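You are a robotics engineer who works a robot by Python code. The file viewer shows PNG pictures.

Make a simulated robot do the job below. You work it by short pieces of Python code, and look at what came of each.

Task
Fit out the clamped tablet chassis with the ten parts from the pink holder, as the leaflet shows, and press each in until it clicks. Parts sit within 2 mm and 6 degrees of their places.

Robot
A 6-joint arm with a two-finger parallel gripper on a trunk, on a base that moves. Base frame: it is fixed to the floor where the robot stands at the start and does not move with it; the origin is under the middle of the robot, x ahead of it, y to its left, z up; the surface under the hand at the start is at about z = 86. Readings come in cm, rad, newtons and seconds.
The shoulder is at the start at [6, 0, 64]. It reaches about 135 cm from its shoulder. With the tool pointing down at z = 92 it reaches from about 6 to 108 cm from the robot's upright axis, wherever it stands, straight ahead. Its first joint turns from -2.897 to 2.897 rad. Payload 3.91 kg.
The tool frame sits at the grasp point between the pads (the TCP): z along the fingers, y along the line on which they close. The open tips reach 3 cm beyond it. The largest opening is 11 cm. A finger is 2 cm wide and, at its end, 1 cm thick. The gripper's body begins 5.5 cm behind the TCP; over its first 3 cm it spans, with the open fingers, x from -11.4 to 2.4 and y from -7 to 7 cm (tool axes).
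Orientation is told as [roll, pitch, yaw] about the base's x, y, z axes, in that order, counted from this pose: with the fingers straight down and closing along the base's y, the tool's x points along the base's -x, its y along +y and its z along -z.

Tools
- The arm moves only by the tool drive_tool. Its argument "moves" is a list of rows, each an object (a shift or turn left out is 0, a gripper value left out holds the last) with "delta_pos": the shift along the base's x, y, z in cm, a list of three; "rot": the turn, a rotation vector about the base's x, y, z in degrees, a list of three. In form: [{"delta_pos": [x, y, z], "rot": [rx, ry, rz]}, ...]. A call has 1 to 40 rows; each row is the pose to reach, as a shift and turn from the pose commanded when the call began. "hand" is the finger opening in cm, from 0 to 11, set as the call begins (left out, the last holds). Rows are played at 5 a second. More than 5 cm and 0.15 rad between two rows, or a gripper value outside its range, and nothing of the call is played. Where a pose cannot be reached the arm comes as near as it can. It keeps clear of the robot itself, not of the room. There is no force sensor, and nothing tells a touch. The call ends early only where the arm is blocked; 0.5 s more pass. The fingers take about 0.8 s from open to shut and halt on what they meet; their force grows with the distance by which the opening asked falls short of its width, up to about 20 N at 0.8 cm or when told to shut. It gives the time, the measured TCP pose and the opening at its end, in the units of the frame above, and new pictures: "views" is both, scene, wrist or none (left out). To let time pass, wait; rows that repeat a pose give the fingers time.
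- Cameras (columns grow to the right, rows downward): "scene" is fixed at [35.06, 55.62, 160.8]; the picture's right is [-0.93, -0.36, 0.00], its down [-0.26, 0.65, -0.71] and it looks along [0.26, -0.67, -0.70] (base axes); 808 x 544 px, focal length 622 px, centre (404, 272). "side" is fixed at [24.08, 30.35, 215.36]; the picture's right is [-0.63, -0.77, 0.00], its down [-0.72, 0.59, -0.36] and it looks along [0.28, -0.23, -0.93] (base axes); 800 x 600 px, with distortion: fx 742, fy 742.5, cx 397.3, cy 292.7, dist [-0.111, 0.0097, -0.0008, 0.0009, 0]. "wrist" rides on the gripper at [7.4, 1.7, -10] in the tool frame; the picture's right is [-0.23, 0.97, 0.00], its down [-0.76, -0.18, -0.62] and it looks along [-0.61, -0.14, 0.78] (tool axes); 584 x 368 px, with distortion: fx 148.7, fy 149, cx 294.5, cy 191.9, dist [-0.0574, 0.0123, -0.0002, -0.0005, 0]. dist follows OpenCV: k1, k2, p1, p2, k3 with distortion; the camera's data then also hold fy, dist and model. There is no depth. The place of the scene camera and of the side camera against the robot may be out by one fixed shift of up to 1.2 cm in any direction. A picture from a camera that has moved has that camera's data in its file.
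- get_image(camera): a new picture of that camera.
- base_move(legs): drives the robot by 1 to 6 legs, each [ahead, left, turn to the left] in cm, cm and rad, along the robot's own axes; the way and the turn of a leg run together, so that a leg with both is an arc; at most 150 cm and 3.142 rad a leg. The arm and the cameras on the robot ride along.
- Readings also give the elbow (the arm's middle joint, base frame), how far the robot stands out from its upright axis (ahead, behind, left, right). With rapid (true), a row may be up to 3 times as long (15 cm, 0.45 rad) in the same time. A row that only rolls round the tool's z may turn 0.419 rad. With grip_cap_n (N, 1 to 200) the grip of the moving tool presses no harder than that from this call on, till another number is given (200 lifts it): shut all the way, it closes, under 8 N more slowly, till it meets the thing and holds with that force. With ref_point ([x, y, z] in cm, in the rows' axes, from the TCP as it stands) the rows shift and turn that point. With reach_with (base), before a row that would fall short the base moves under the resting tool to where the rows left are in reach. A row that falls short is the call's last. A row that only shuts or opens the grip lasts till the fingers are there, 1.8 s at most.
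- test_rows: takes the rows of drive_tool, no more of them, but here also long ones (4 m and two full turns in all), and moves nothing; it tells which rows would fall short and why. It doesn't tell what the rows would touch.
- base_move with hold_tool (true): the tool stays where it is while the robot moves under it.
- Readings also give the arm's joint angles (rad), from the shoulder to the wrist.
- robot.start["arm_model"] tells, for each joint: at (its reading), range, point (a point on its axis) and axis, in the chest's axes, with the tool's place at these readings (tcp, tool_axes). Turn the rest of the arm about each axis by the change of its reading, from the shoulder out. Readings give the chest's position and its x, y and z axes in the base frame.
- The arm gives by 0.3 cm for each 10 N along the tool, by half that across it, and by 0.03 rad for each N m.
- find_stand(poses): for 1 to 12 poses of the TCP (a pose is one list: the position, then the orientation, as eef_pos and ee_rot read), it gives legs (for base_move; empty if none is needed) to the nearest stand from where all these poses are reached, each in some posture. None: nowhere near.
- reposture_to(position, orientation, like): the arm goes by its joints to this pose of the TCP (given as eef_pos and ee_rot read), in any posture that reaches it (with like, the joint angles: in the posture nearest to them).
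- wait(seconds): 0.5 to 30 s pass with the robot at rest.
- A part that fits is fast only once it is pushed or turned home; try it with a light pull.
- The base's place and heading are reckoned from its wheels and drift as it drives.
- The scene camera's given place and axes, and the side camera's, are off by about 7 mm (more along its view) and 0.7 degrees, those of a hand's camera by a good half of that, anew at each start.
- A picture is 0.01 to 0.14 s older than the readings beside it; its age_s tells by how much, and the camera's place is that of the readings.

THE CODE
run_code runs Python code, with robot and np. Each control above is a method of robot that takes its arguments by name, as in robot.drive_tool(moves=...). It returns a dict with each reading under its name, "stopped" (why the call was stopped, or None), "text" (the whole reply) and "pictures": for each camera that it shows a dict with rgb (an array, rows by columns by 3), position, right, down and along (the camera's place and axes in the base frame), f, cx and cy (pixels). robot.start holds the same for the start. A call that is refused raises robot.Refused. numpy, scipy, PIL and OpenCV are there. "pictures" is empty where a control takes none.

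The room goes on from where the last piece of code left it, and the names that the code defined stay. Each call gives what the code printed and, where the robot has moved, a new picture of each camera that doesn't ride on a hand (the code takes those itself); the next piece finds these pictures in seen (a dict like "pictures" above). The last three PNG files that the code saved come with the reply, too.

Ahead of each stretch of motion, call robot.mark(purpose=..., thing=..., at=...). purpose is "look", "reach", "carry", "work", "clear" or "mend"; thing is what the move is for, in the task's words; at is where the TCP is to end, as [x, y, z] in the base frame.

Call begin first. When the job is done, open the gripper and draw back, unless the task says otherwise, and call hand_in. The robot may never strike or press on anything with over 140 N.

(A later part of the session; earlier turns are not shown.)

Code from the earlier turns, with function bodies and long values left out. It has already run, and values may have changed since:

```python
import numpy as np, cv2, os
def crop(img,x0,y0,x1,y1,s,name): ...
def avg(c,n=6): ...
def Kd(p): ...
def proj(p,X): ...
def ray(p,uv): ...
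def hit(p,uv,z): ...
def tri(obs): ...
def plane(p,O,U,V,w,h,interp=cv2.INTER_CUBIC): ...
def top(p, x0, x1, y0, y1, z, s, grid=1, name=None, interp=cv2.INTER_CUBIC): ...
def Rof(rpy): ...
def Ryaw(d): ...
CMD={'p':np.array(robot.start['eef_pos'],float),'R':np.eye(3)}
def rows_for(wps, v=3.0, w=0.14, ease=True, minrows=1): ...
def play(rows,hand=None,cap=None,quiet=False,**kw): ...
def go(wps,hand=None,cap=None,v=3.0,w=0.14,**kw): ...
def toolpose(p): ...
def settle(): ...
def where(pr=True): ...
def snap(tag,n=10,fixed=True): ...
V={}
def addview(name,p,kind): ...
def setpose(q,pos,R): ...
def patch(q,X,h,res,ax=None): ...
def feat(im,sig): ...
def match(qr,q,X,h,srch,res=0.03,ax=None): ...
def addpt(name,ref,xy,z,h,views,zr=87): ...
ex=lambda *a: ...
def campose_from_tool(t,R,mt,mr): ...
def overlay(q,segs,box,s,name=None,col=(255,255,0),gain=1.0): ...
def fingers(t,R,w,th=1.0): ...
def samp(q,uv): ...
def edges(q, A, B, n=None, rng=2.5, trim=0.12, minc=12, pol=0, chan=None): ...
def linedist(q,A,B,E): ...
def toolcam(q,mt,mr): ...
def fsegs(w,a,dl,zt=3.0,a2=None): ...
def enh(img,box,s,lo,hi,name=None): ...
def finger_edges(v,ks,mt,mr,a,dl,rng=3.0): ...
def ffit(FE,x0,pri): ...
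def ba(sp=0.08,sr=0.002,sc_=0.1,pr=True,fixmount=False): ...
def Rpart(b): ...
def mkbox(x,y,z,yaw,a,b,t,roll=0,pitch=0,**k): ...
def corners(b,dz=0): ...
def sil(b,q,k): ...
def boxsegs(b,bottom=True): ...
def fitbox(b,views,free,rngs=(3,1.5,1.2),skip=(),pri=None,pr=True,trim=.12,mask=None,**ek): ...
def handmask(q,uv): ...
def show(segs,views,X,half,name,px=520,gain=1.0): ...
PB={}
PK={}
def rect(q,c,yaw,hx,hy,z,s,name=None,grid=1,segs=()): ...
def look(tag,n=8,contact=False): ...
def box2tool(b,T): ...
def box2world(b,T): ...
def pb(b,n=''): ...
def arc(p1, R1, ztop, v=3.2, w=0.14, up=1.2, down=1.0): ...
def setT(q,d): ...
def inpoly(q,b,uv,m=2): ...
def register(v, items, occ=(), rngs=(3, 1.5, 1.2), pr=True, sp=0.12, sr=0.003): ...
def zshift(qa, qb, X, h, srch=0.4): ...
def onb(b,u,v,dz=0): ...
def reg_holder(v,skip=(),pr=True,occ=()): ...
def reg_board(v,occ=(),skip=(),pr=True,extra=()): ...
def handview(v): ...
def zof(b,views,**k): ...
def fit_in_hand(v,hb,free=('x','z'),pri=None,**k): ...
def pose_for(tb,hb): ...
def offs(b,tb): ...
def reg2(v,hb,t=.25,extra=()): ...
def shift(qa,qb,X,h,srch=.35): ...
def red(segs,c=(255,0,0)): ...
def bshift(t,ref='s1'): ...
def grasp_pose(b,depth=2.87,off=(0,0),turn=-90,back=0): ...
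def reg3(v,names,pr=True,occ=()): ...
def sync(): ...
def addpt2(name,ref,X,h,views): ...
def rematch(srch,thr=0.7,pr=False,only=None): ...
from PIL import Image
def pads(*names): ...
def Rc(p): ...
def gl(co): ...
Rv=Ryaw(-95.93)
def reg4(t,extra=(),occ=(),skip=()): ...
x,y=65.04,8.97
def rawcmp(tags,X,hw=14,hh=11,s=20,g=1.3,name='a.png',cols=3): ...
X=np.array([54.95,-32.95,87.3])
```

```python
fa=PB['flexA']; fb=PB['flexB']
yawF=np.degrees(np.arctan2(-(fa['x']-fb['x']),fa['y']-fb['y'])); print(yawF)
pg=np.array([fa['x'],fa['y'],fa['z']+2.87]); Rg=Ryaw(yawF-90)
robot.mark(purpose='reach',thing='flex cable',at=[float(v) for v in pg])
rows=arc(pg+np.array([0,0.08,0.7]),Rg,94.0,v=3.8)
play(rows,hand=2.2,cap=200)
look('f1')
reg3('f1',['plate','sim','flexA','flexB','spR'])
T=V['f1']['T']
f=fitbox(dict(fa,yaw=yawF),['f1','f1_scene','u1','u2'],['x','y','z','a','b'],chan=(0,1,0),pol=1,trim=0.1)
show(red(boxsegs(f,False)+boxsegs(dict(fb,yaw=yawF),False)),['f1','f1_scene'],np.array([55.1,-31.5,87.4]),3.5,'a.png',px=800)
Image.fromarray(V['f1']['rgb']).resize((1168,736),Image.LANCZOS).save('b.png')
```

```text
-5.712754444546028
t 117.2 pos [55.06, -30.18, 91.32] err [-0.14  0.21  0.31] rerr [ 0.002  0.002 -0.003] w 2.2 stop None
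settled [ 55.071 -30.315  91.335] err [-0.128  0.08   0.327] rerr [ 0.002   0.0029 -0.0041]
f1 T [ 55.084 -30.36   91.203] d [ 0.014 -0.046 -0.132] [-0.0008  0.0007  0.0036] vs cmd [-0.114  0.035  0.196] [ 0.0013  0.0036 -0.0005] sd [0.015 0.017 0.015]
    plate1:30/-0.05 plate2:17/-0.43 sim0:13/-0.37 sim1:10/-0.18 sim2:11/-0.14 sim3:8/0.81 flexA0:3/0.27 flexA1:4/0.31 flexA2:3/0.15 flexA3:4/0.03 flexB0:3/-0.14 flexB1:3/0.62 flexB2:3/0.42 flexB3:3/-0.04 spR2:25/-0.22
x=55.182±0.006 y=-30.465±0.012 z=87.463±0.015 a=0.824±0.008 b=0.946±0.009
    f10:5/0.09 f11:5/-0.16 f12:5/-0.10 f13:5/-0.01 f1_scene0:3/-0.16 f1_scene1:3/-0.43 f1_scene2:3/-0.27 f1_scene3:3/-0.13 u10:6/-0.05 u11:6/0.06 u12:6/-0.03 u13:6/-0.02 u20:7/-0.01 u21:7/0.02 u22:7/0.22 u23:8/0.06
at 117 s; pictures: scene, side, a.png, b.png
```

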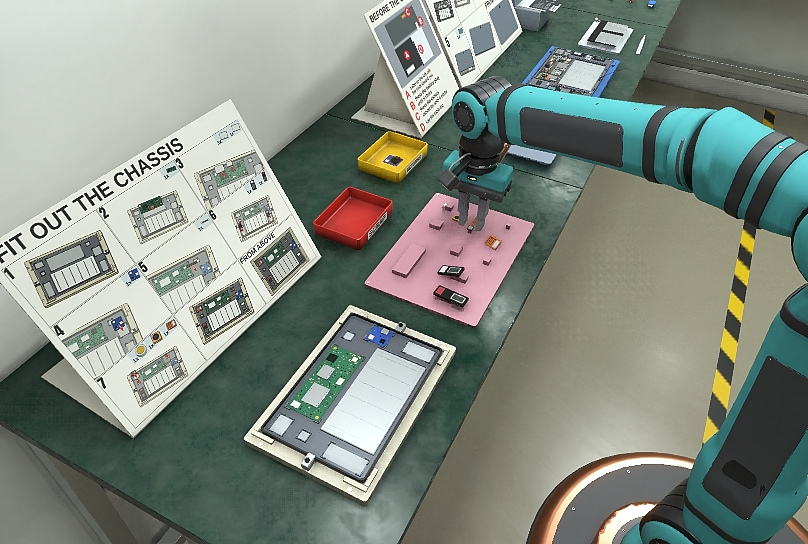

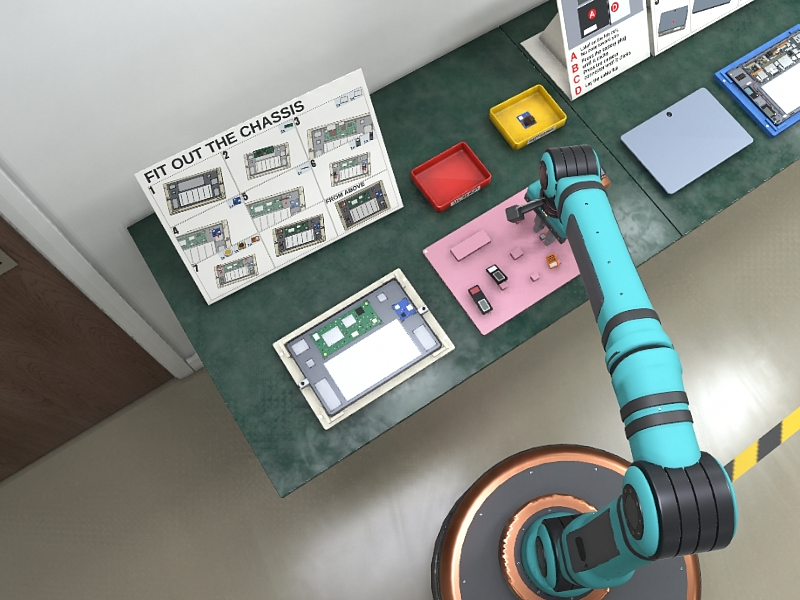

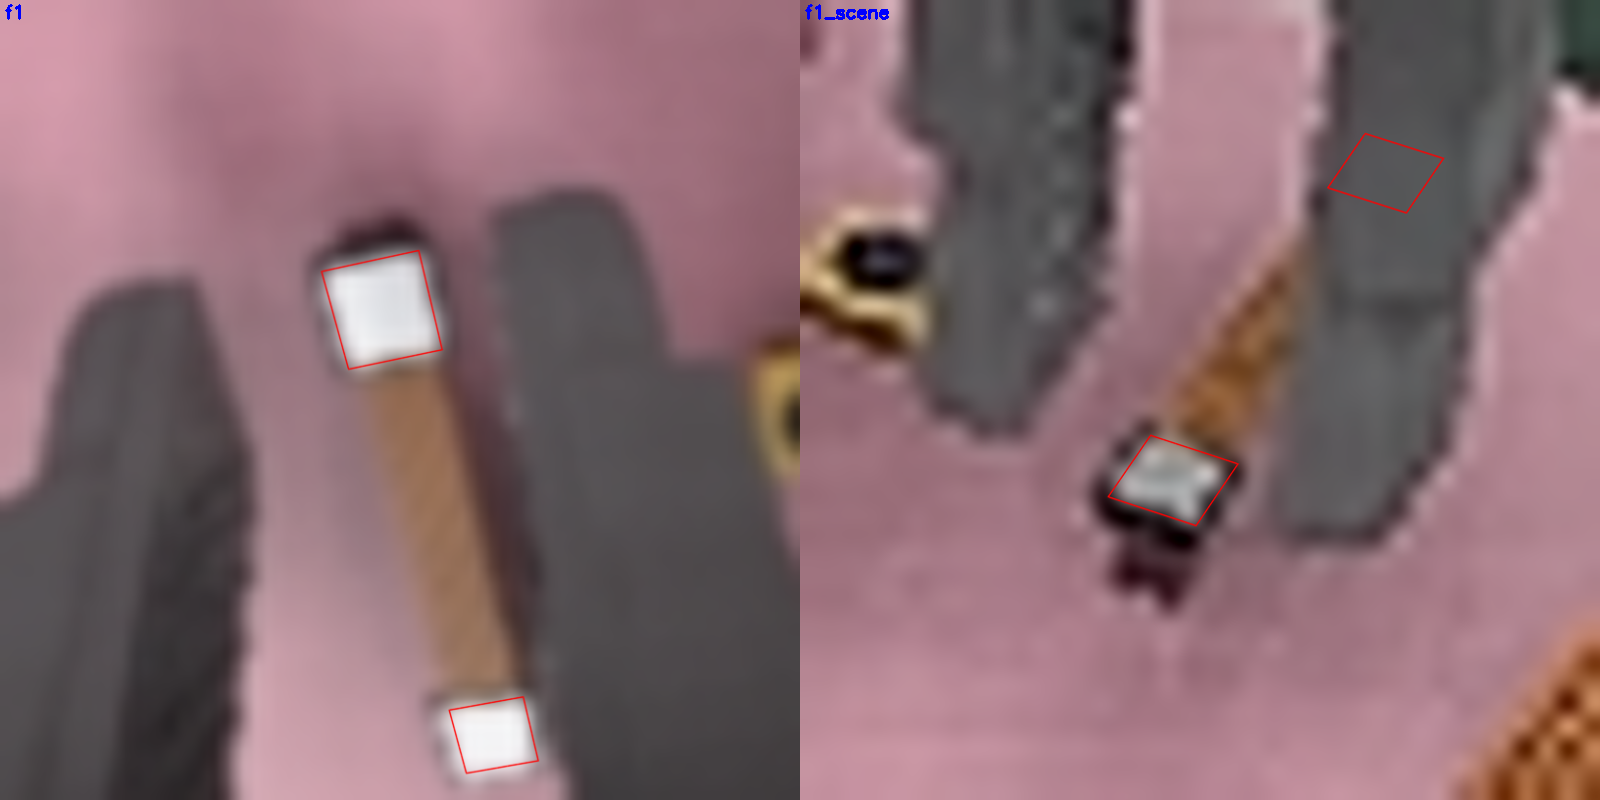

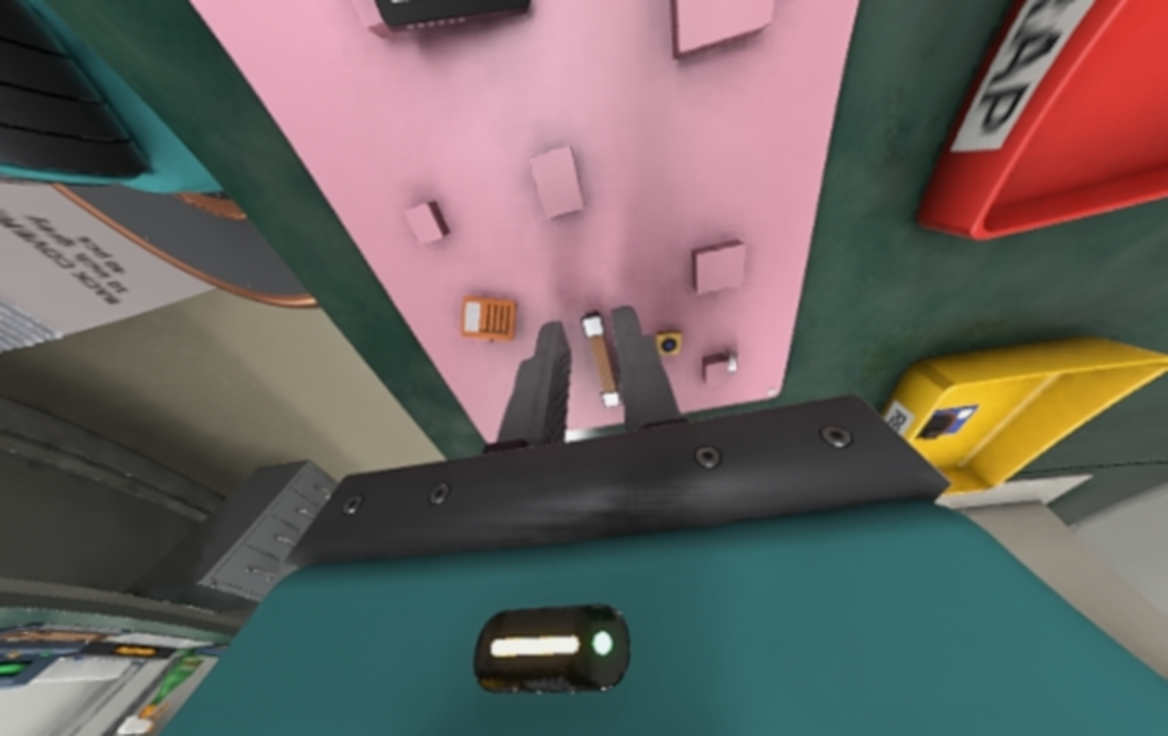

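```python
FA=dict(f)
go([(CMD['p']+np.array([0.10,-0.10,-0.89]),CMD['R'])],v=0.7)
look('f2')
PB['flexA']=dict(FA)
reg3('f2',['plate','flexA','flexB','spR'])
T=V['f2']['T']; h=box2tool(FA,T); pb(h)
show(red(boxsegs(FA,False)),['f2','f2_scene'],np.array([55.1,-30.8,87.4]),2.5,'a.png',px=800)
```

```text
t 118.1 pos [55.32, -30.29, 90.36] err [0.02 0.2  0.24] rerr [ 0.003  0.002 -0.003] w 2.2 stop None
settled [ 55.218 -30.371  90.298] err [-0.08   0.124  0.18 ] rerr [ 0.0028  0.0021 -0.0028]
f2 T [ 55.225 -30.403  90.248] d [ 0.007 -0.033 -0.05 ] [0.0026 0.0015 0.0027] vs cmd [-0.073  0.092  0.13 ] [ 0.0054  0.0036 -0.0001] sd [0.013 0.016 0.016]
    plate1:30/-0.11 flexA0:4/0.10 flexA1:4/-0.03 flexA2:4/-0.06 flexA3:4/0.23 flexB0:3/-0.01 flexB1:3/0.58 flexB2:3/0.33 flexB3:3/-0.02 spR2:18/-0.00
 x=0.080 y=-0.025 z=-2.784 yaw=90.005 roll=-0.288 pitch=-0.239 a=0.824 b=0.946 t=0.000
at 118 s; pictures: scene, side, a.png
```

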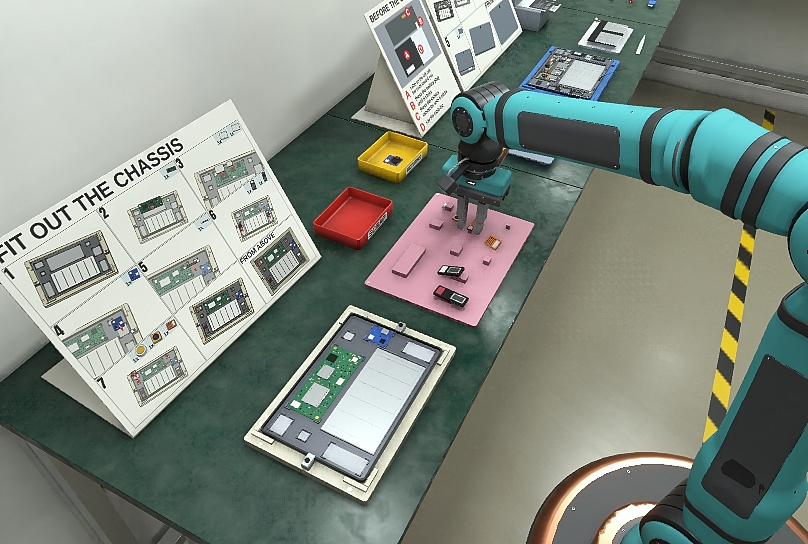

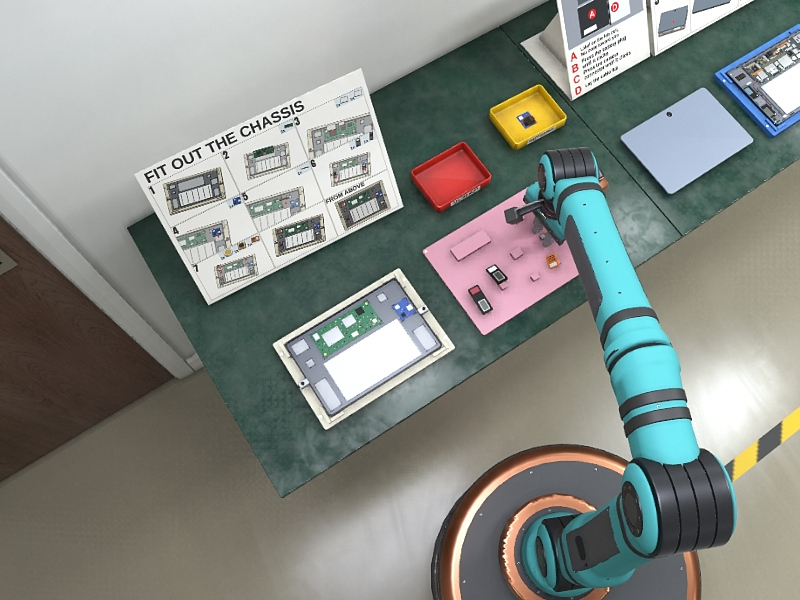

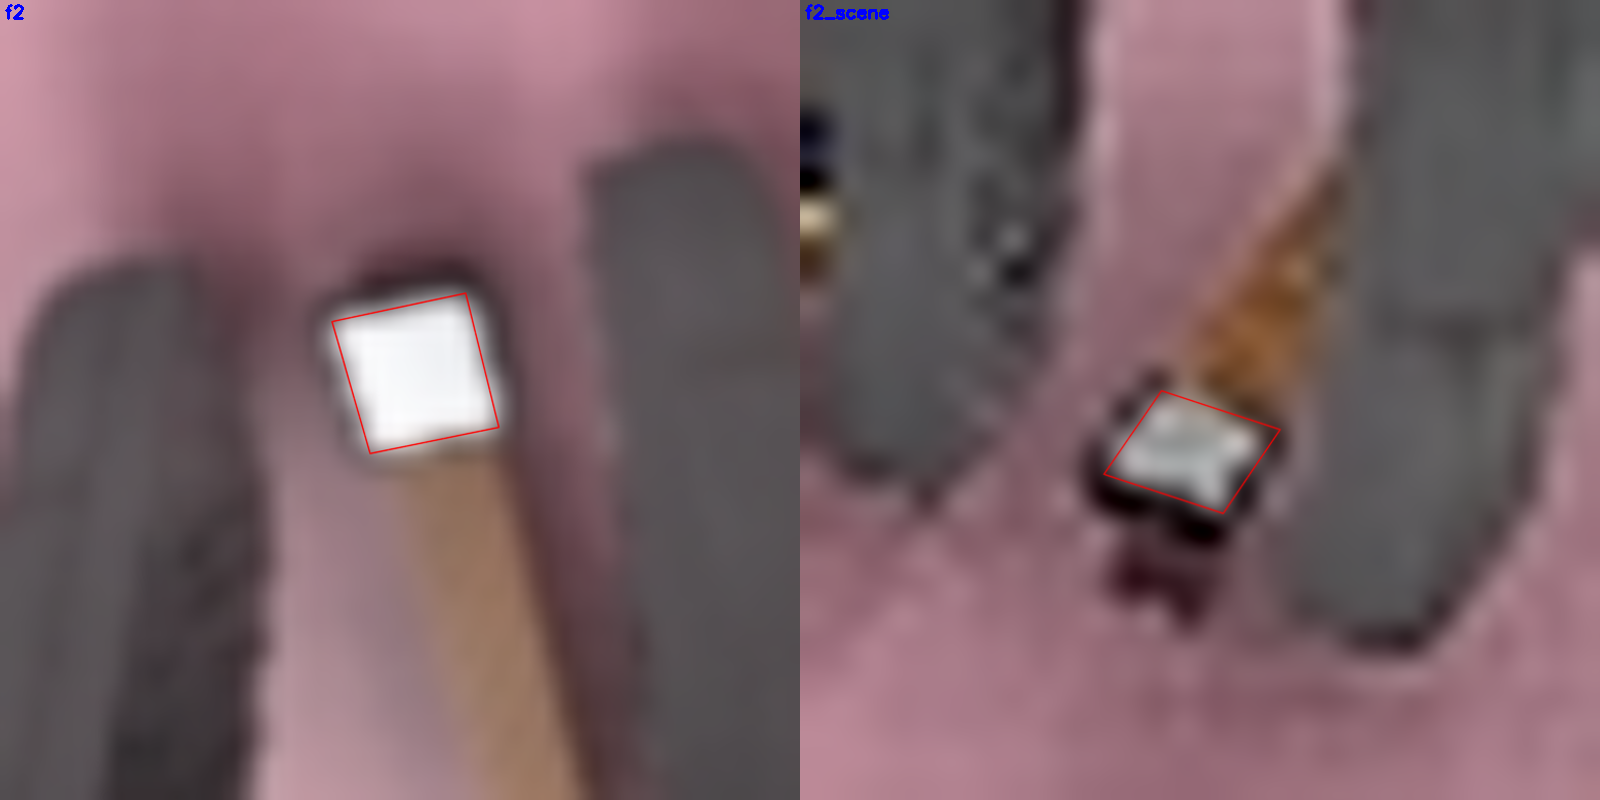

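```python
go([(CMD['p']+np.array([-0.02,-0.04,0.08]),CMD['R'])],v=0.5)
play([(CMD['p'],CMD['R'])],hand=0,cap=7)
look('f3')
reg3('f3',['plate','flexB','spR'])
T=V['f3']['T']; print(V['f3']['w'])
f3=fitbox(FA,['f3'],['x','y'],chan=(0,1,0),pol=1,trim=0.1)
h=box2tool(f3,T); pb(h)
show(red(boxsegs(FA,False)+boxsegs(dict(fb,yaw=yawF),False)),['f3','f3_scene'],np.array([55.1,-31.8,87.4]),3.5,'a.png',px=800)
```

```text
t 118.7 pos [55.24, -30.34, 90.48] err [-0.04  0.19  0.28] rerr [ 0.003  0.002 -0.003] w 2.2 stop None
t 120.1 pos [55.27, -30.32, 90.52] err [-0.01  0.21  0.32] rerr [ 0.     0.002 -0.003] w 0.97 stop None
settled [ 55.123 -30.436  90.236] err [-0.156  0.099  0.038] rerr [-0.0005  0.0038 -0.0012]
f3 T [ 55.111 -30.435  90.246] d [-0.012  0.001  0.01 ] [0.0003 0.0001 0.0003] vs cmd [-0.168  0.1    0.048] [-0.0002  0.0039 -0.001 ] sd [0.082 0.12  0.094]
    plate1:30/0.00
0.97
x=55.186±0.016 y=-30.322±0.009
    f30:4/-0.02 f31:6/-0.04 f32:3/-0.05
 x=-0.122 y=0.074 z=-2.783 yaw=90.054 roll=0.034 pitch=-0.220 a=0.824 b=0.946 t=0.000
at 120 s; pictures: scene, side, a.png
```

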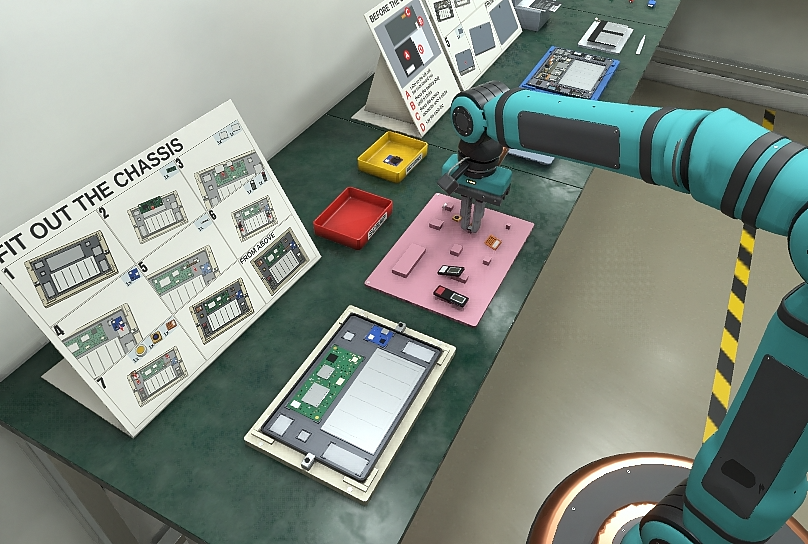

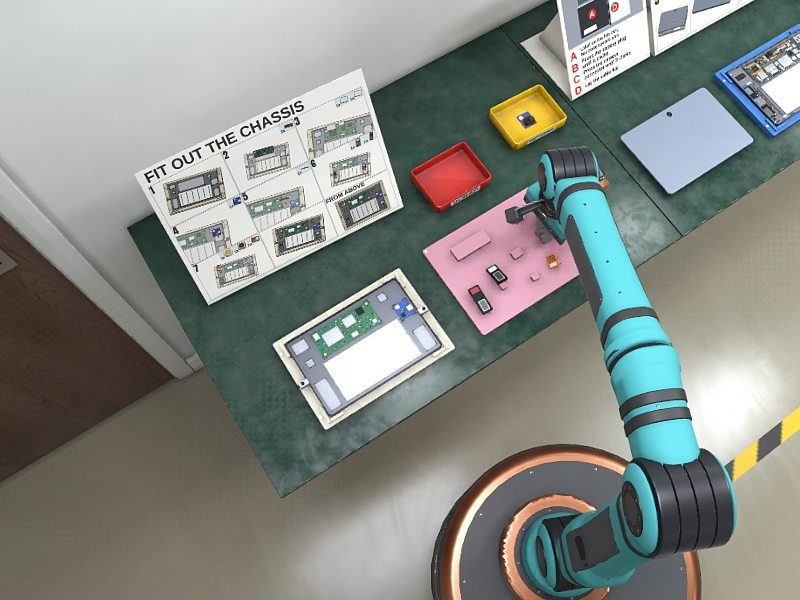

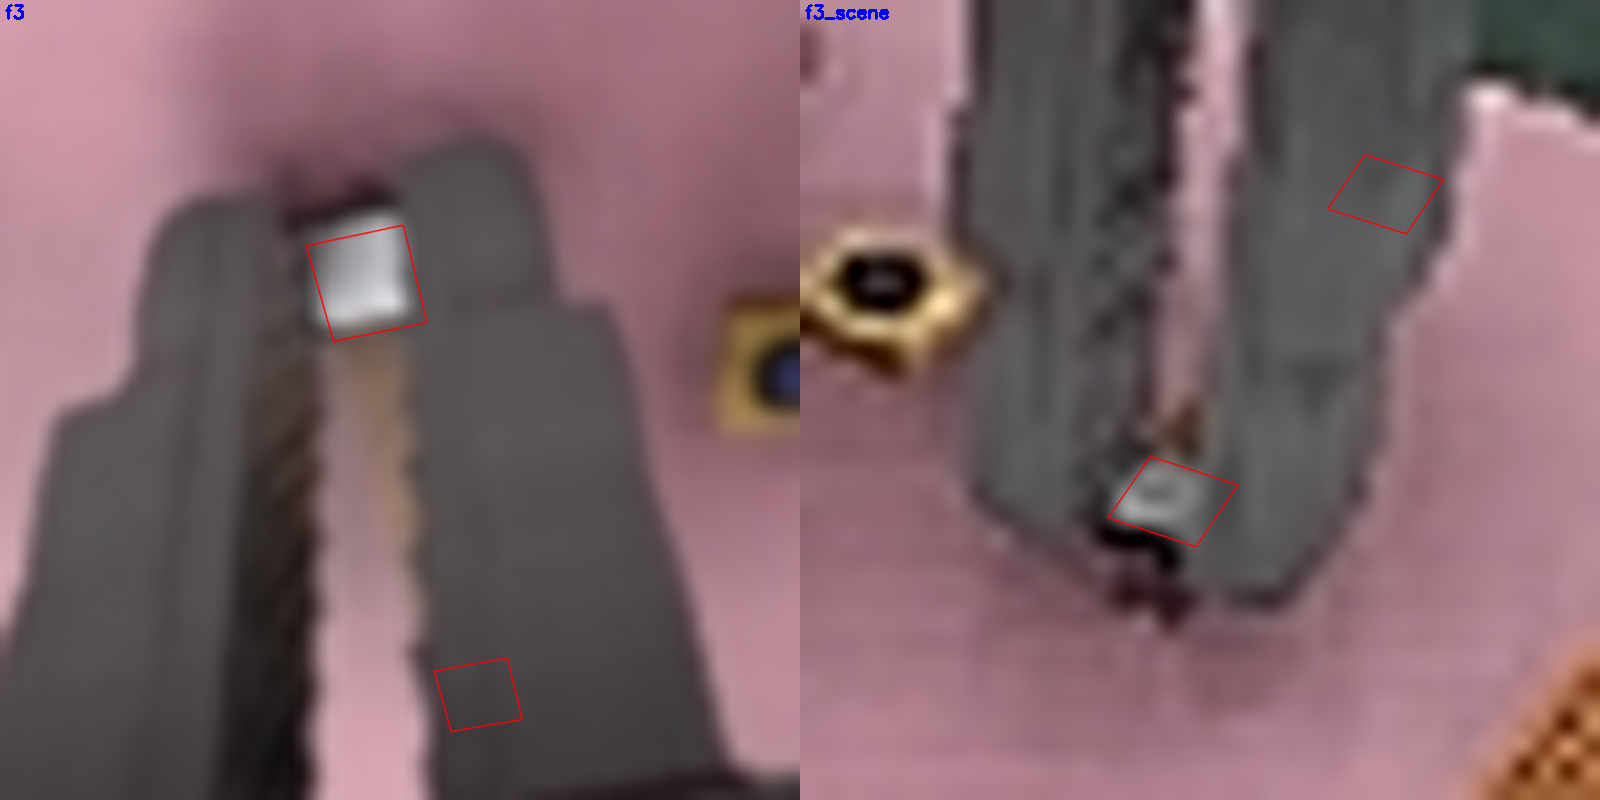

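```python
import scipy.ndimage as ndi
from scipy.optimize import least_squares
from scipy.spatial.transform import Rotation as Rot
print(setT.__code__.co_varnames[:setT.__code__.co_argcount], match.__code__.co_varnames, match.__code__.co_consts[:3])
pts=[(50.4,-28.4,87.2),(58.7,-33.15,86.7),(61.5,-29.7,87.2),(61.5,-35.5,87.2),(55.85,-24.5,87.2),(50.05,-23.7,87.2),(53.6,-19.2,87.7),(56.5,-19.6,87.0),(61.2,-21.5,87.2),(63.6,-21.8,87.2)]
for X in pts:
    print(X, match(V['f2'],V['f3'],np.array(X),1.0,0.35))
```

```text
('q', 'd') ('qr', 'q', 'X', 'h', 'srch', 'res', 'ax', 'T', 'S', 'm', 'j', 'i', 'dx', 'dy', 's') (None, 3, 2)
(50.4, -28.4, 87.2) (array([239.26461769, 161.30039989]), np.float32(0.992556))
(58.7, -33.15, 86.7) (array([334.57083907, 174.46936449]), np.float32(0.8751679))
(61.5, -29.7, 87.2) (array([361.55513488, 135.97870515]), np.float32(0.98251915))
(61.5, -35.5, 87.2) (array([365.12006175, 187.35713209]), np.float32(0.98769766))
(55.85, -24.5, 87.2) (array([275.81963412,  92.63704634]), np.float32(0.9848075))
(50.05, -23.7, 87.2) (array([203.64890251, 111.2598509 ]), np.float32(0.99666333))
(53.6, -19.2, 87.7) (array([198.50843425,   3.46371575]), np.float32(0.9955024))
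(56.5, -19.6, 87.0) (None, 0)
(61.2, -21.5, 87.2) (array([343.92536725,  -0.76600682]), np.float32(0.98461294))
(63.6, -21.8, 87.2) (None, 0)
at 120 s; pictures: none, as the robot has not moved
```

```python
def regmatch(ref,t,pts,h=1.0,srch=0.4,minc=0.95,pr=True):
    q=V[t]; obs=[]
    for X in pts:
        X=np.array(X,float)
        try: uv,s=match(V[ref],q,X,h,srch)
        except Exception: continue
        if uv is not None and s>minc and 3<uv[1]<360: obs.append((X,uv))
    def res(d):
        setT(q,d)
        r=[(proj(q,X)-uv)/0.1 for X,uv in obs]
        return np.r_[np.concatenate(r),d[:3]/0.12,d[3:]/0.003]
    s=least_squares(res,np.array(q['d'],float),loss='soft_l1',diff_step=None,x_scale=[.1,.1,.1,.003,.003,.003]); r=res(s.x)
    if pr: print(t,'T',np.round(q['T'][0],3),'d',np.round(s.x,4),'n',len(obs),'rms px',round(float(np.sqrt(np.mean(r[:-6]**2))*0.1),3))
    return q['T']
print(V['f3']['d'])
T=regmatch('f2','f3',pts)
f3=fitbox(FA,['f3'],['x','y'],chan=(0,1,0),pol=1,trim=0.1)
h=box2tool(f3,T); pb(h)
```

```text
[-1.18326770e-02  1.27834333e-03  1.01065099e-02  2.59838977e-04
  6.29629013e-05  2.96549580e-04]
f3 T [ 55.217 -30.573  90.343] d [ 0.0945 -0.1366  0.1069  0.0159 -0.0008 -0.0016] n 6 rms px 0.274
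x=55.274±0.016 y=-30.465±0.009
    f30:4/-0.03 f31:6/-0.04 f32:3/-0.05
 x=-0.070 y=0.059 z=-2.881 yaw=90.164 roll=-0.863 pitch=-0.259 a=0.824 b=0.946 t=0.000
at 120 s; pictures: none, as the robot has not moved
```

```python
def pshift(a,b,u,v,h=14):
    A_=cv2.cvtColor(V[a]['rgb'].astype(np.uint8),cv2.COLOR_RGB2GRAY).astype(np.float32); B_=cv2.cvtColor(V[b]['rgb'].astype(np.uint8),cv2.COLOR_RGB2GRAY).astype(np.float32)
    W=np.eye(2,3,dtype=np.float32); W[0,2]=u-h; W[1,2]=v-h
    try: cc,W=cv2.findTransformECC(A_[v-h:v+h,u-h:u+h],B_,W,cv2.MOTION_TRANSLATION,(3,100,1e-5),None,1)
    except Exception as e: return None
    return np.round([W[0,2]-(u-h),W[1,2]-(v-h),cc],3)
for n,(u,v) in dict(sim=(240,161),post=(276,93),post2=(204,111),post3=(361,136),coin=(365,187),scrap=(520,30),cab=(130,260),box=(40,130),ytray=(480,210),screw=(418,217),led=(285,323)).items():
    print(n,pshift('f2','f3',u,v))
for X in pts[:7]:
    X=np.array(X); print(X,np.round(proj(V['f2'],X),2),np.round(match(V['f2'],V['f3'],X,1.0,0.35)[0],2))
Image.fromarray(np.vstack([V['f2']['rgb'],V['f3']['rgb']]).astype(np.uint8)).resize((1168,1472),Image.LANCZOS).save('a.png')
```

```text
sim [-0.461 -1.693  0.983]
post [-0.607 -2.58   0.982]
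post2 [-0.662 -2.299  0.996]
post3 [-0.525 -2.07   0.996]
coin [-0.122 -1.704  0.992]
scrap [ 0.713 -3.563  0.997]
cab [-0.018 -0.579  0.992]
box [-1.013 -0.896  0.998]
ytray [-0.508 -1.429  0.996]
screw [0.011 0.022 0.996]
led [ 0.016 -0.004  1.   ]
[ 50.4 -28.4  87.2] [239.72 162.95] [239.19 161.19]
[ 58.7  -33.15  86.7 ] [334.91 176.22] [334.57 174.47]
[ 61.5 -29.7  87.2] [361.75 137.93] [361.51 135.97]
[ 61.5 -35.5  87.2] [365.14 189.2 ] [365.14 187.36]
[ 55.85 -24.5   87.2 ] [276.47  95.12] [275.99  92.77]
[ 50.05 -23.7   87.2 ] [204.42 113.45] [203.84 111.29]
[ 53.6 -19.2  87.7] [198.68   5.21] [198.17   3.51]
at 120 s; pictures: a.png
```

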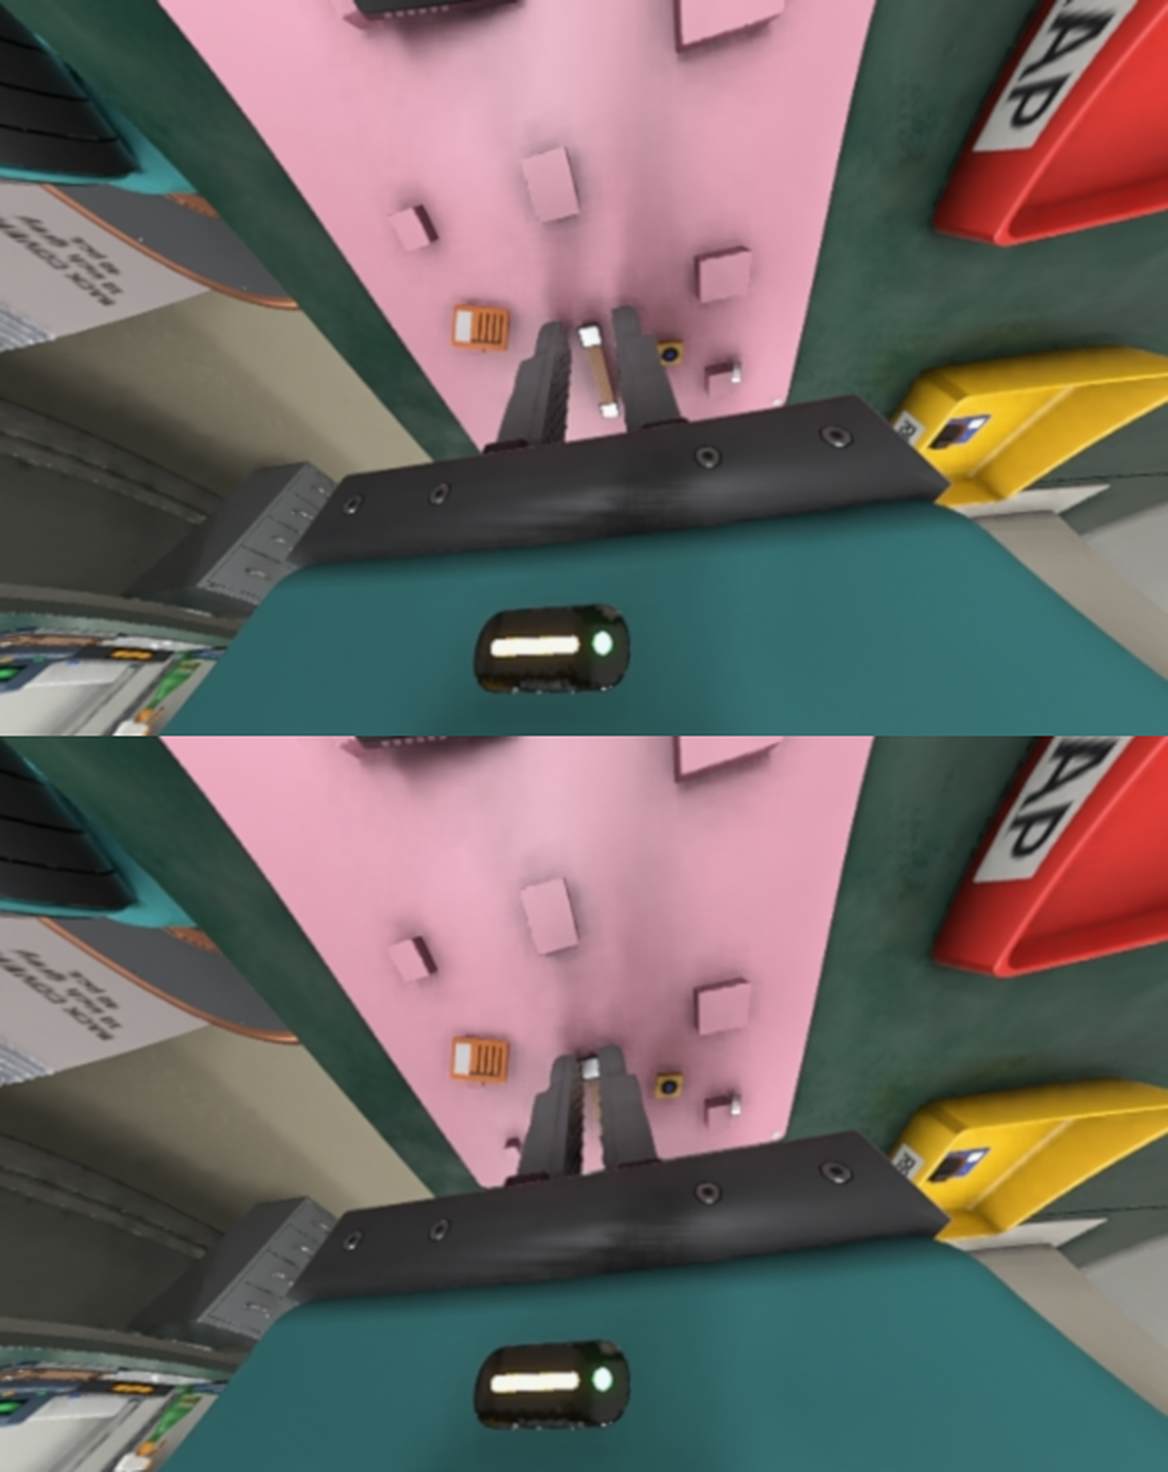

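```python
def regmatch(ref,t,pts,h=1.0,srch=0.45,minc=0.95,pr=True,far=()):
    q=V[t]; obs=[]; setT(q,np.zeros(6))
    for X in pts:
        X=np.array(X,float)
        try: uv,s=match(V[ref],q,X,h,srch)
        except Exception: continue
        if uv is not None and s>minc and 12<uv[1]<360: obs.append((X,uv))
    for (u,v,dist) in far:
        sh=pshift(ref,t,u,v)
        if sh is not None and sh[2]>0.98:
            r_=ray(V[ref],np.array([u,v],float)); r_=np.ravel(r_); obs.append((V[ref]['position']+dist*r_/np.linalg.norm(r_),np.array([u,v])+sh[:2]))
    sc=np.array([.1,.1,.1,.003,.003,.003])
    def res(x):
        setT(q,x*sc)
        return np.r_[np.concatenate([(proj(q,X)-uv)/0.1 for X,uv in obs]),x]
    x=np.zeros(6)
    for it in range(8):
        r=res(x); J=np.array([(res(x+0.05*e)-r)/0.05 for e in np.eye(6)]).T
        w=1/np.sqrt(1+(r/1.5)**2); x=x-np.linalg.lstsq(J*w[:,None],r*w,rcond=None)[0]
    r=res(x); q['d']=x*sc
    if pr: print(t,'T',np.round(q['T'][0],3),'d',np.round(x*sc,4),'n',len(obs),'res px',np.round(r[:-6]*0.1,2))
    return q['T']
T=regmatch('f2','f3',pts,far=[(130,260,200),(40,130,100),(480,210,35)])
f3=fitbox(FA,['f3'],['x','y'],chan=(0,1,0),pol=1,trim=0.1)
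h=box2tool(f3,T); pb(h)
```

```text
f3 T [ 55.211 -30.541  90.329] d [ 0.0886 -0.1047  0.0929  0.0023  0.0003  0.0008] n 8 res px [ 0.04 -0.05 -0.07 -0.06 -0.2   0.22  0.1   0.1  -0.02 -0.06  0.14  0.01
 -0.06  0.02  0.29  0.03]
x=55.276±0.015 y=-30.465±0.009
    f30:4/-0.00 f31:5/-0.03 f32:3/-0.01
 x=-0.078 y=0.068 z=-2.866 yaw=90.023 roll=-0.079 pitch=-0.242 a=0.824 b=0.946 t=0.000
at 120 s; pictures: none, as the robot has not moved
```

```python
fbb=fitbox(dict(fb,yaw=yawF,z=87.46,a=FA['a'],b=FA['b']),['f1','f2','u1','u2'],['x','y','z'],chan=(0,1,0),pol=1,trim=0.1)
print(np.degrees(np.arctan2(-(FA['x']-fbb['x']),FA['y']-fbb['y'])),np.hypot(FA['x']-fbb['x'],FA['y']-fbb['y']))
HF=dict(h,y=0.0,a=1.0,b=1.1,t=0.22,yaw=90.0)
sk=PK['sk']; print(np.degrees(np.arctan2(-(sk['x']-PK['sk2']['x']),sk['y']-PK['sk2']['y'])),np.hypot(sk['x']-PK['sk2']['x'],sk['y']-PK['sk2']['y']))
tb=mkbox(sk['x'],sk['y'],87.87,-6.0,1.0,1.1,.22)
p,R=pose_for(tb,HF)
robot.mark(purpose='carry',thing='flex cable',at=[float(v) for v in p])
play(arc(p+np.array([0.08,0.05,0.9]),R,94.0,v=3.8))
look('f4')
def reg5(t,extra=(),occ=(),skip=()):
    return reg_board(t,occ=list(occ),skip=('fB','cB','fS','cS')+tuple(skip),extra=list(extra))
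reg5('f4',extra=pads('cam','spR'),occ=[box2world(HF,V['f4']['T'])])
T=V['f4']['T']; wb=box2world(HF,T); pb(wb); offs(wb,tb)
def flexsegs(wb):
    c=onb(wb,0,-4.95,0); b2=dict(wb,x=c[0],y=c[1],z=c[2]); c=onb(wb,0,-2.475,0); b3=dict(wb,x=c[0],y=c[1],z=c[2],a=0.6,b=3.85)
    return boxsegs(wb,False)+boxsegs(b2,False)+boxsegs(b3,False)
show(red(flexsegs(wb))+red(boxsegs(sk,False)+boxsegs(PK['sk2'],False),(0,255,0)),['f4','f4_scene','f4_side'],np.array([61.9,3.3,88.2]),3.6,'a.png',px=700)
Image.fromarray(V['f4']['rgb']).resize((1168,736),Image.LANCZOS).save('b.png')
```

```text
x=54.681±0.007 y=-35.376±0.023 z=87.442±0.023
    f10:4/-0.07 f11:3/0.02 f12:4/-0.04 f13:4/-0.12 f20:4/0.05 f21:4/-0.10 f22:4/-0.14 f23:4/-0.06 u20:3/-0.69 u23:4/-0.01
-5.827604911689468 4.936378763250676
-6.199023530059626 4.8636100841503875
t 124.2 pos [62.04, 5.33, 91.8] err [-0.12  0.18  0.16] rerr [-0.     0.002  0.001] w 0.97 stop None
settled [62.19   5.204 91.731] err [0.033 0.057 0.095] rerr [-0.0008  0.0022  0.0012]
f4 T [62.173  5.178 91.758] d [-0.017 -0.026  0.027] [-0.0039  0.0006  0.0002] vs cmd [0.017 0.031 0.123] [-0.0048  0.0028  0.0014] sd [0.011 0.013 0.013]
    bd1:38/-0.09 bd2:9/-0.38 bd3:38/-0.05 wc2:4/-0.17 cc0:4/-0.50 cc1:7/-0.01 cc2:4/0.03 cc3:7/0.15 kc0:10/-0.38 kc1:9/-0.17 kc2:9/-0.13 kc3:9/-0.31 cam0:5/0.01 cam2:3/-0.00 cam3:4/-0.13 spR0:15/-0.10 spR1:6/0.01 spR2:8/-0.09
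 x=62.162 y=5.248 z=88.892 yaw=-5.920 roll=-0.288 pitch=0.130 a=1.000 b=1.100 t=0.220
to go [-0.089 -0.067 -1.022] deg [ 0.27 -0.16 -0.08]
at 124 s; pictures: scene, side, a.png, b.png
```

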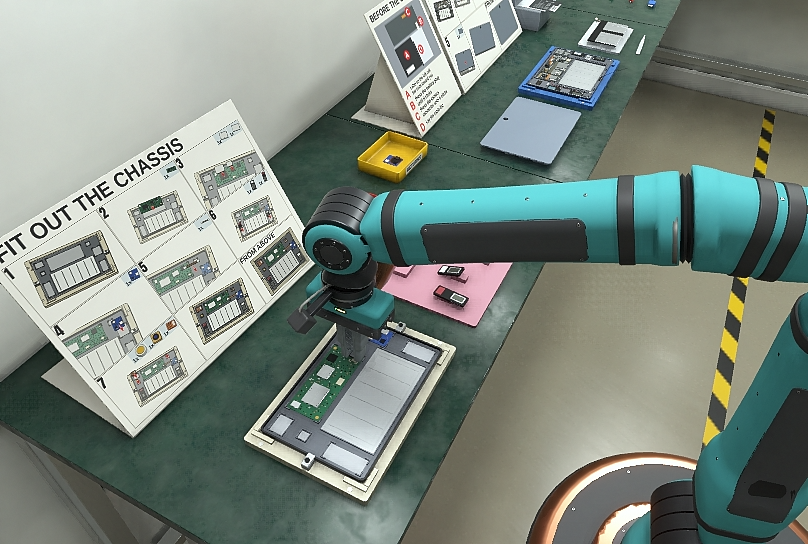

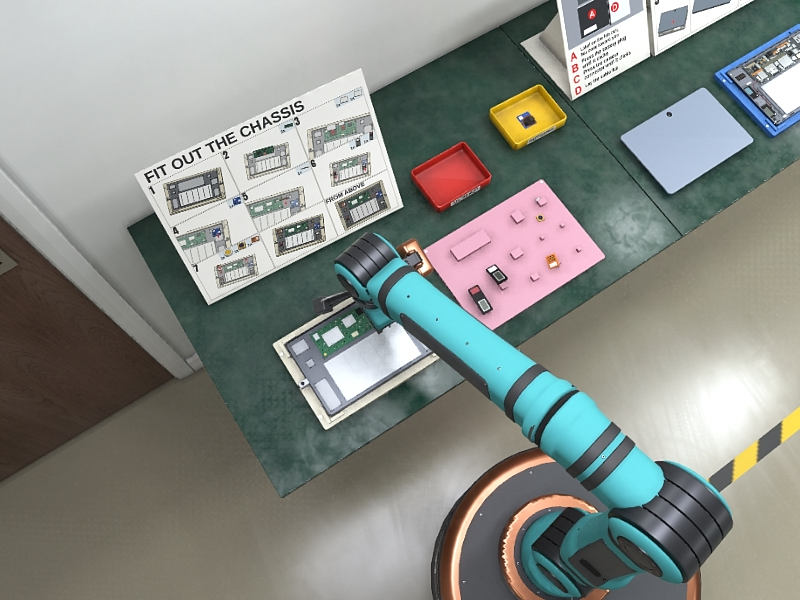

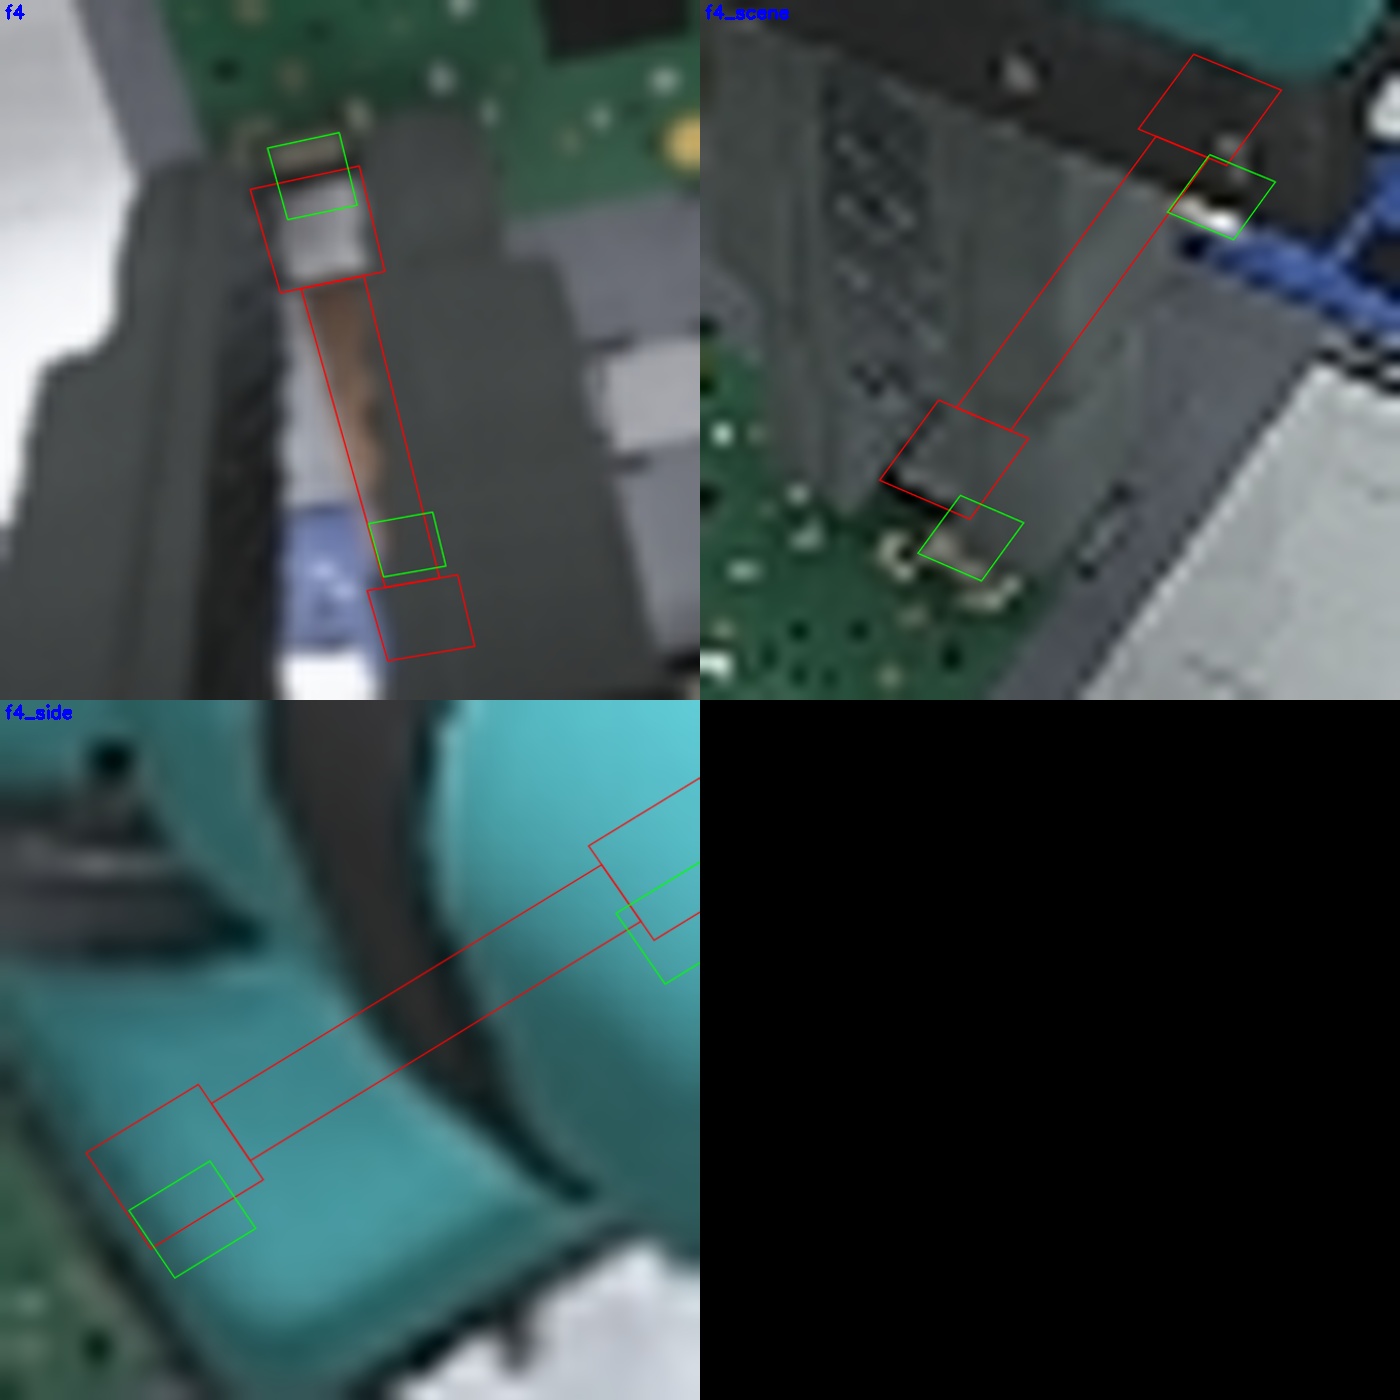

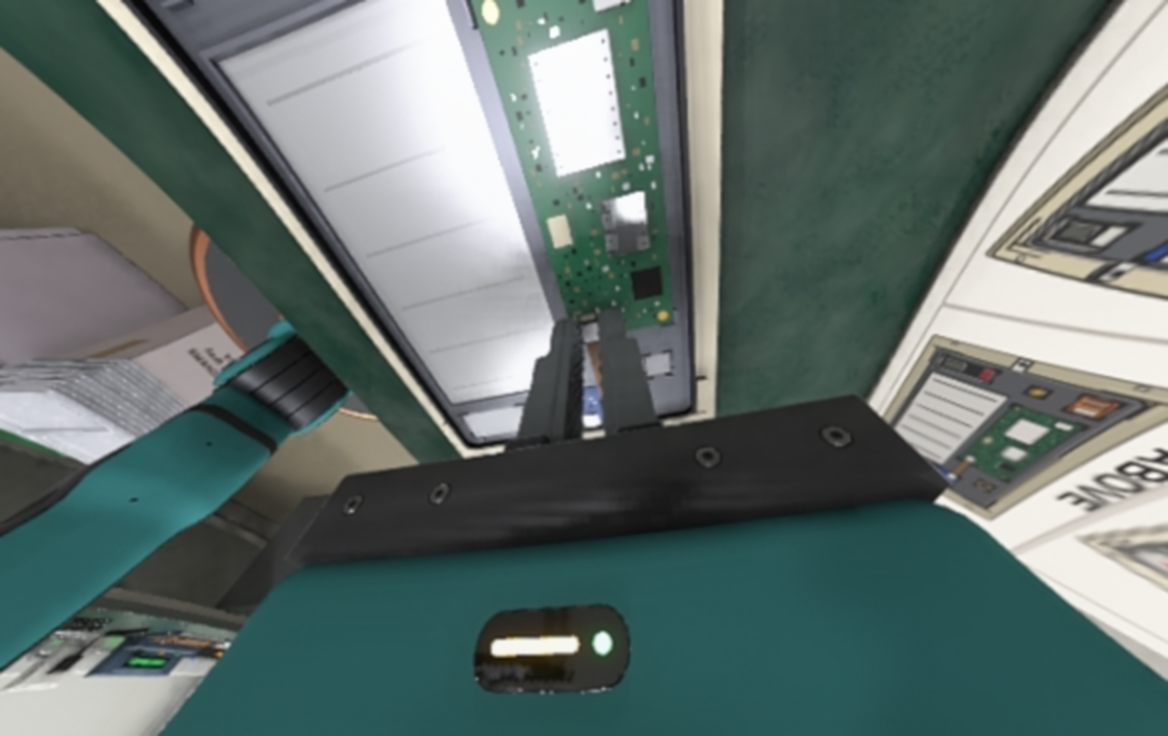

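```python
a=V['f3']['rgb'][150:215,275:320];b=V['f4']['rgb'][150:215,275:320]
Image.fromarray(np.clip(np.hstack([a,b*1.5]),0,255).astype(np.uint8)).resize((90*12,65*12),Image.BICUBIC).save('b.png')
def guidesegs(c,z,hx,hy,L=0.35):
    b=mkbox(c['x'],c['y'],z,c['yaw'],2*hx,2*hy,0); S=[]
    for su in(-1,1):
        for sv in(-1,1):
            S+=[(onb(b,su*hx,sv*hy),onb(b,su*(hx-L),sv*hy)),(onb(b,su*hx,sv*hy),onb(b,su*hx,sv*(hy-L)))]
    return S
print(boxsegs(sk,False)[0])
segs=red(guidesegs(sk,87.85,0.66,0.70))+red(guidesegs(sk,87.53,0.66,0.70),(0,0,255))+red(boxsegs(sk,False),(0,255,0))
show(segs,['f2_scene','u7','u10','t15'],np.array([62.07,5.18,87.65]),1.4,'a.png',px=700)
```

```text
[[62.46789332  5.54087313 87.64665822]
 [61.76101378  5.61428022 87.64665822]
 [61.67847539  4.81947008 87.64665822]
 [62.38535493  4.74606299 87.64665822]
 [62.46789332  5.54087313 87.64665822]]
Traceback (most recent call last):
  File "code105", line 11, in <module>
    show(segs,['f2_scene','u7','u10','t15'],np.array([62.07,5.18,87.65]),1.4,'a.png',px=700)
    ~~~~^^^^^^^^^^^^^^^^^^^^^^^^^^^^^^^^^^^^^^^^^^^^^^^^^^^^^^^^^^^^^^^^^^^^^^^^^^^^^^^^^^^^
  File "code17", line 59, in show
    a=overlay(q,segs,(cx-r,cy-r,cx+r,cy+r),s,gain=gain); a=cv2.resize(a,(px,px),interpolation=cv2.INTER_AREA if a.shape[0]>px else cv2.INTER_CUBIC)
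  File "code12", line 12, in overlay
    uv=(proj(q,pts)-[x0,y0]+.5)*s-.5
        ~~~~^^^^^^^
  File "code3", line 12, in proj
    Y=(X.reshape(-1,3)-p['position'])@Rc(p).T
       ~~~~~~~~~^^^^^^
ValueError: cannot reshape array of size 16 into shape (3)
at 124 s; pictures: b.png
```

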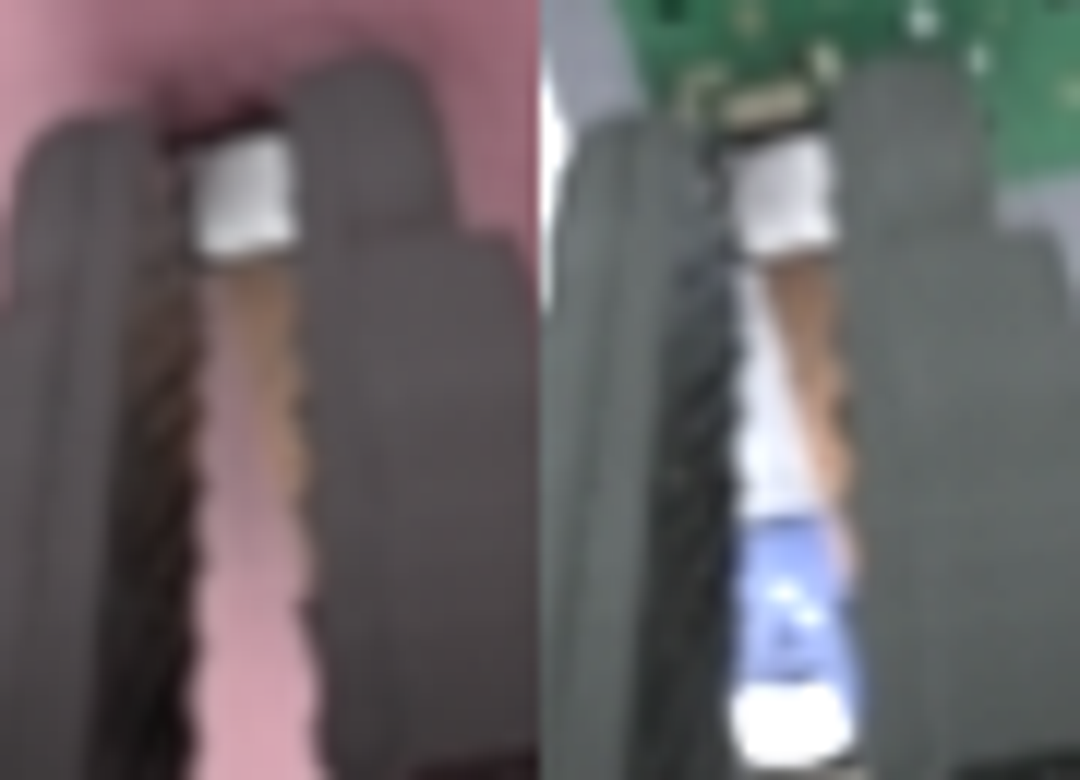

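```python
def guidesegs(c,z,hx,hy,L=0.35):
    b=mkbox(c['x'],c['y'],z,c['yaw'],2*hx,2*hy,0); S=[]
    for su in(-1,1):
        for sv in(-1,1):
            S.append(np.array([onb(b,su*(hx-L),sv*hy),onb(b,su*hx,sv*hy),onb(b,su*hx,sv*(hy-L))]))
    return S
segs=red(guidesegs(sk,87.85,0.64,0.70))+red(guidesegs(sk,87.53,0.64,0.70),(0,0,255))+red(boxsegs(sk,False),(0,255,0))
show(segs,['f2_scene','u7','u10','t15'],np.array([62.07,5.18,87.65]),1.4,'a.png',px=700)
show([],['f2_scene','f4_scene','t15','b9'],np.array([62.07,5.18,87.65]),1.4,'b.png',px=700)
```

```text
at 124 s; pictures: a.png, b.png
```

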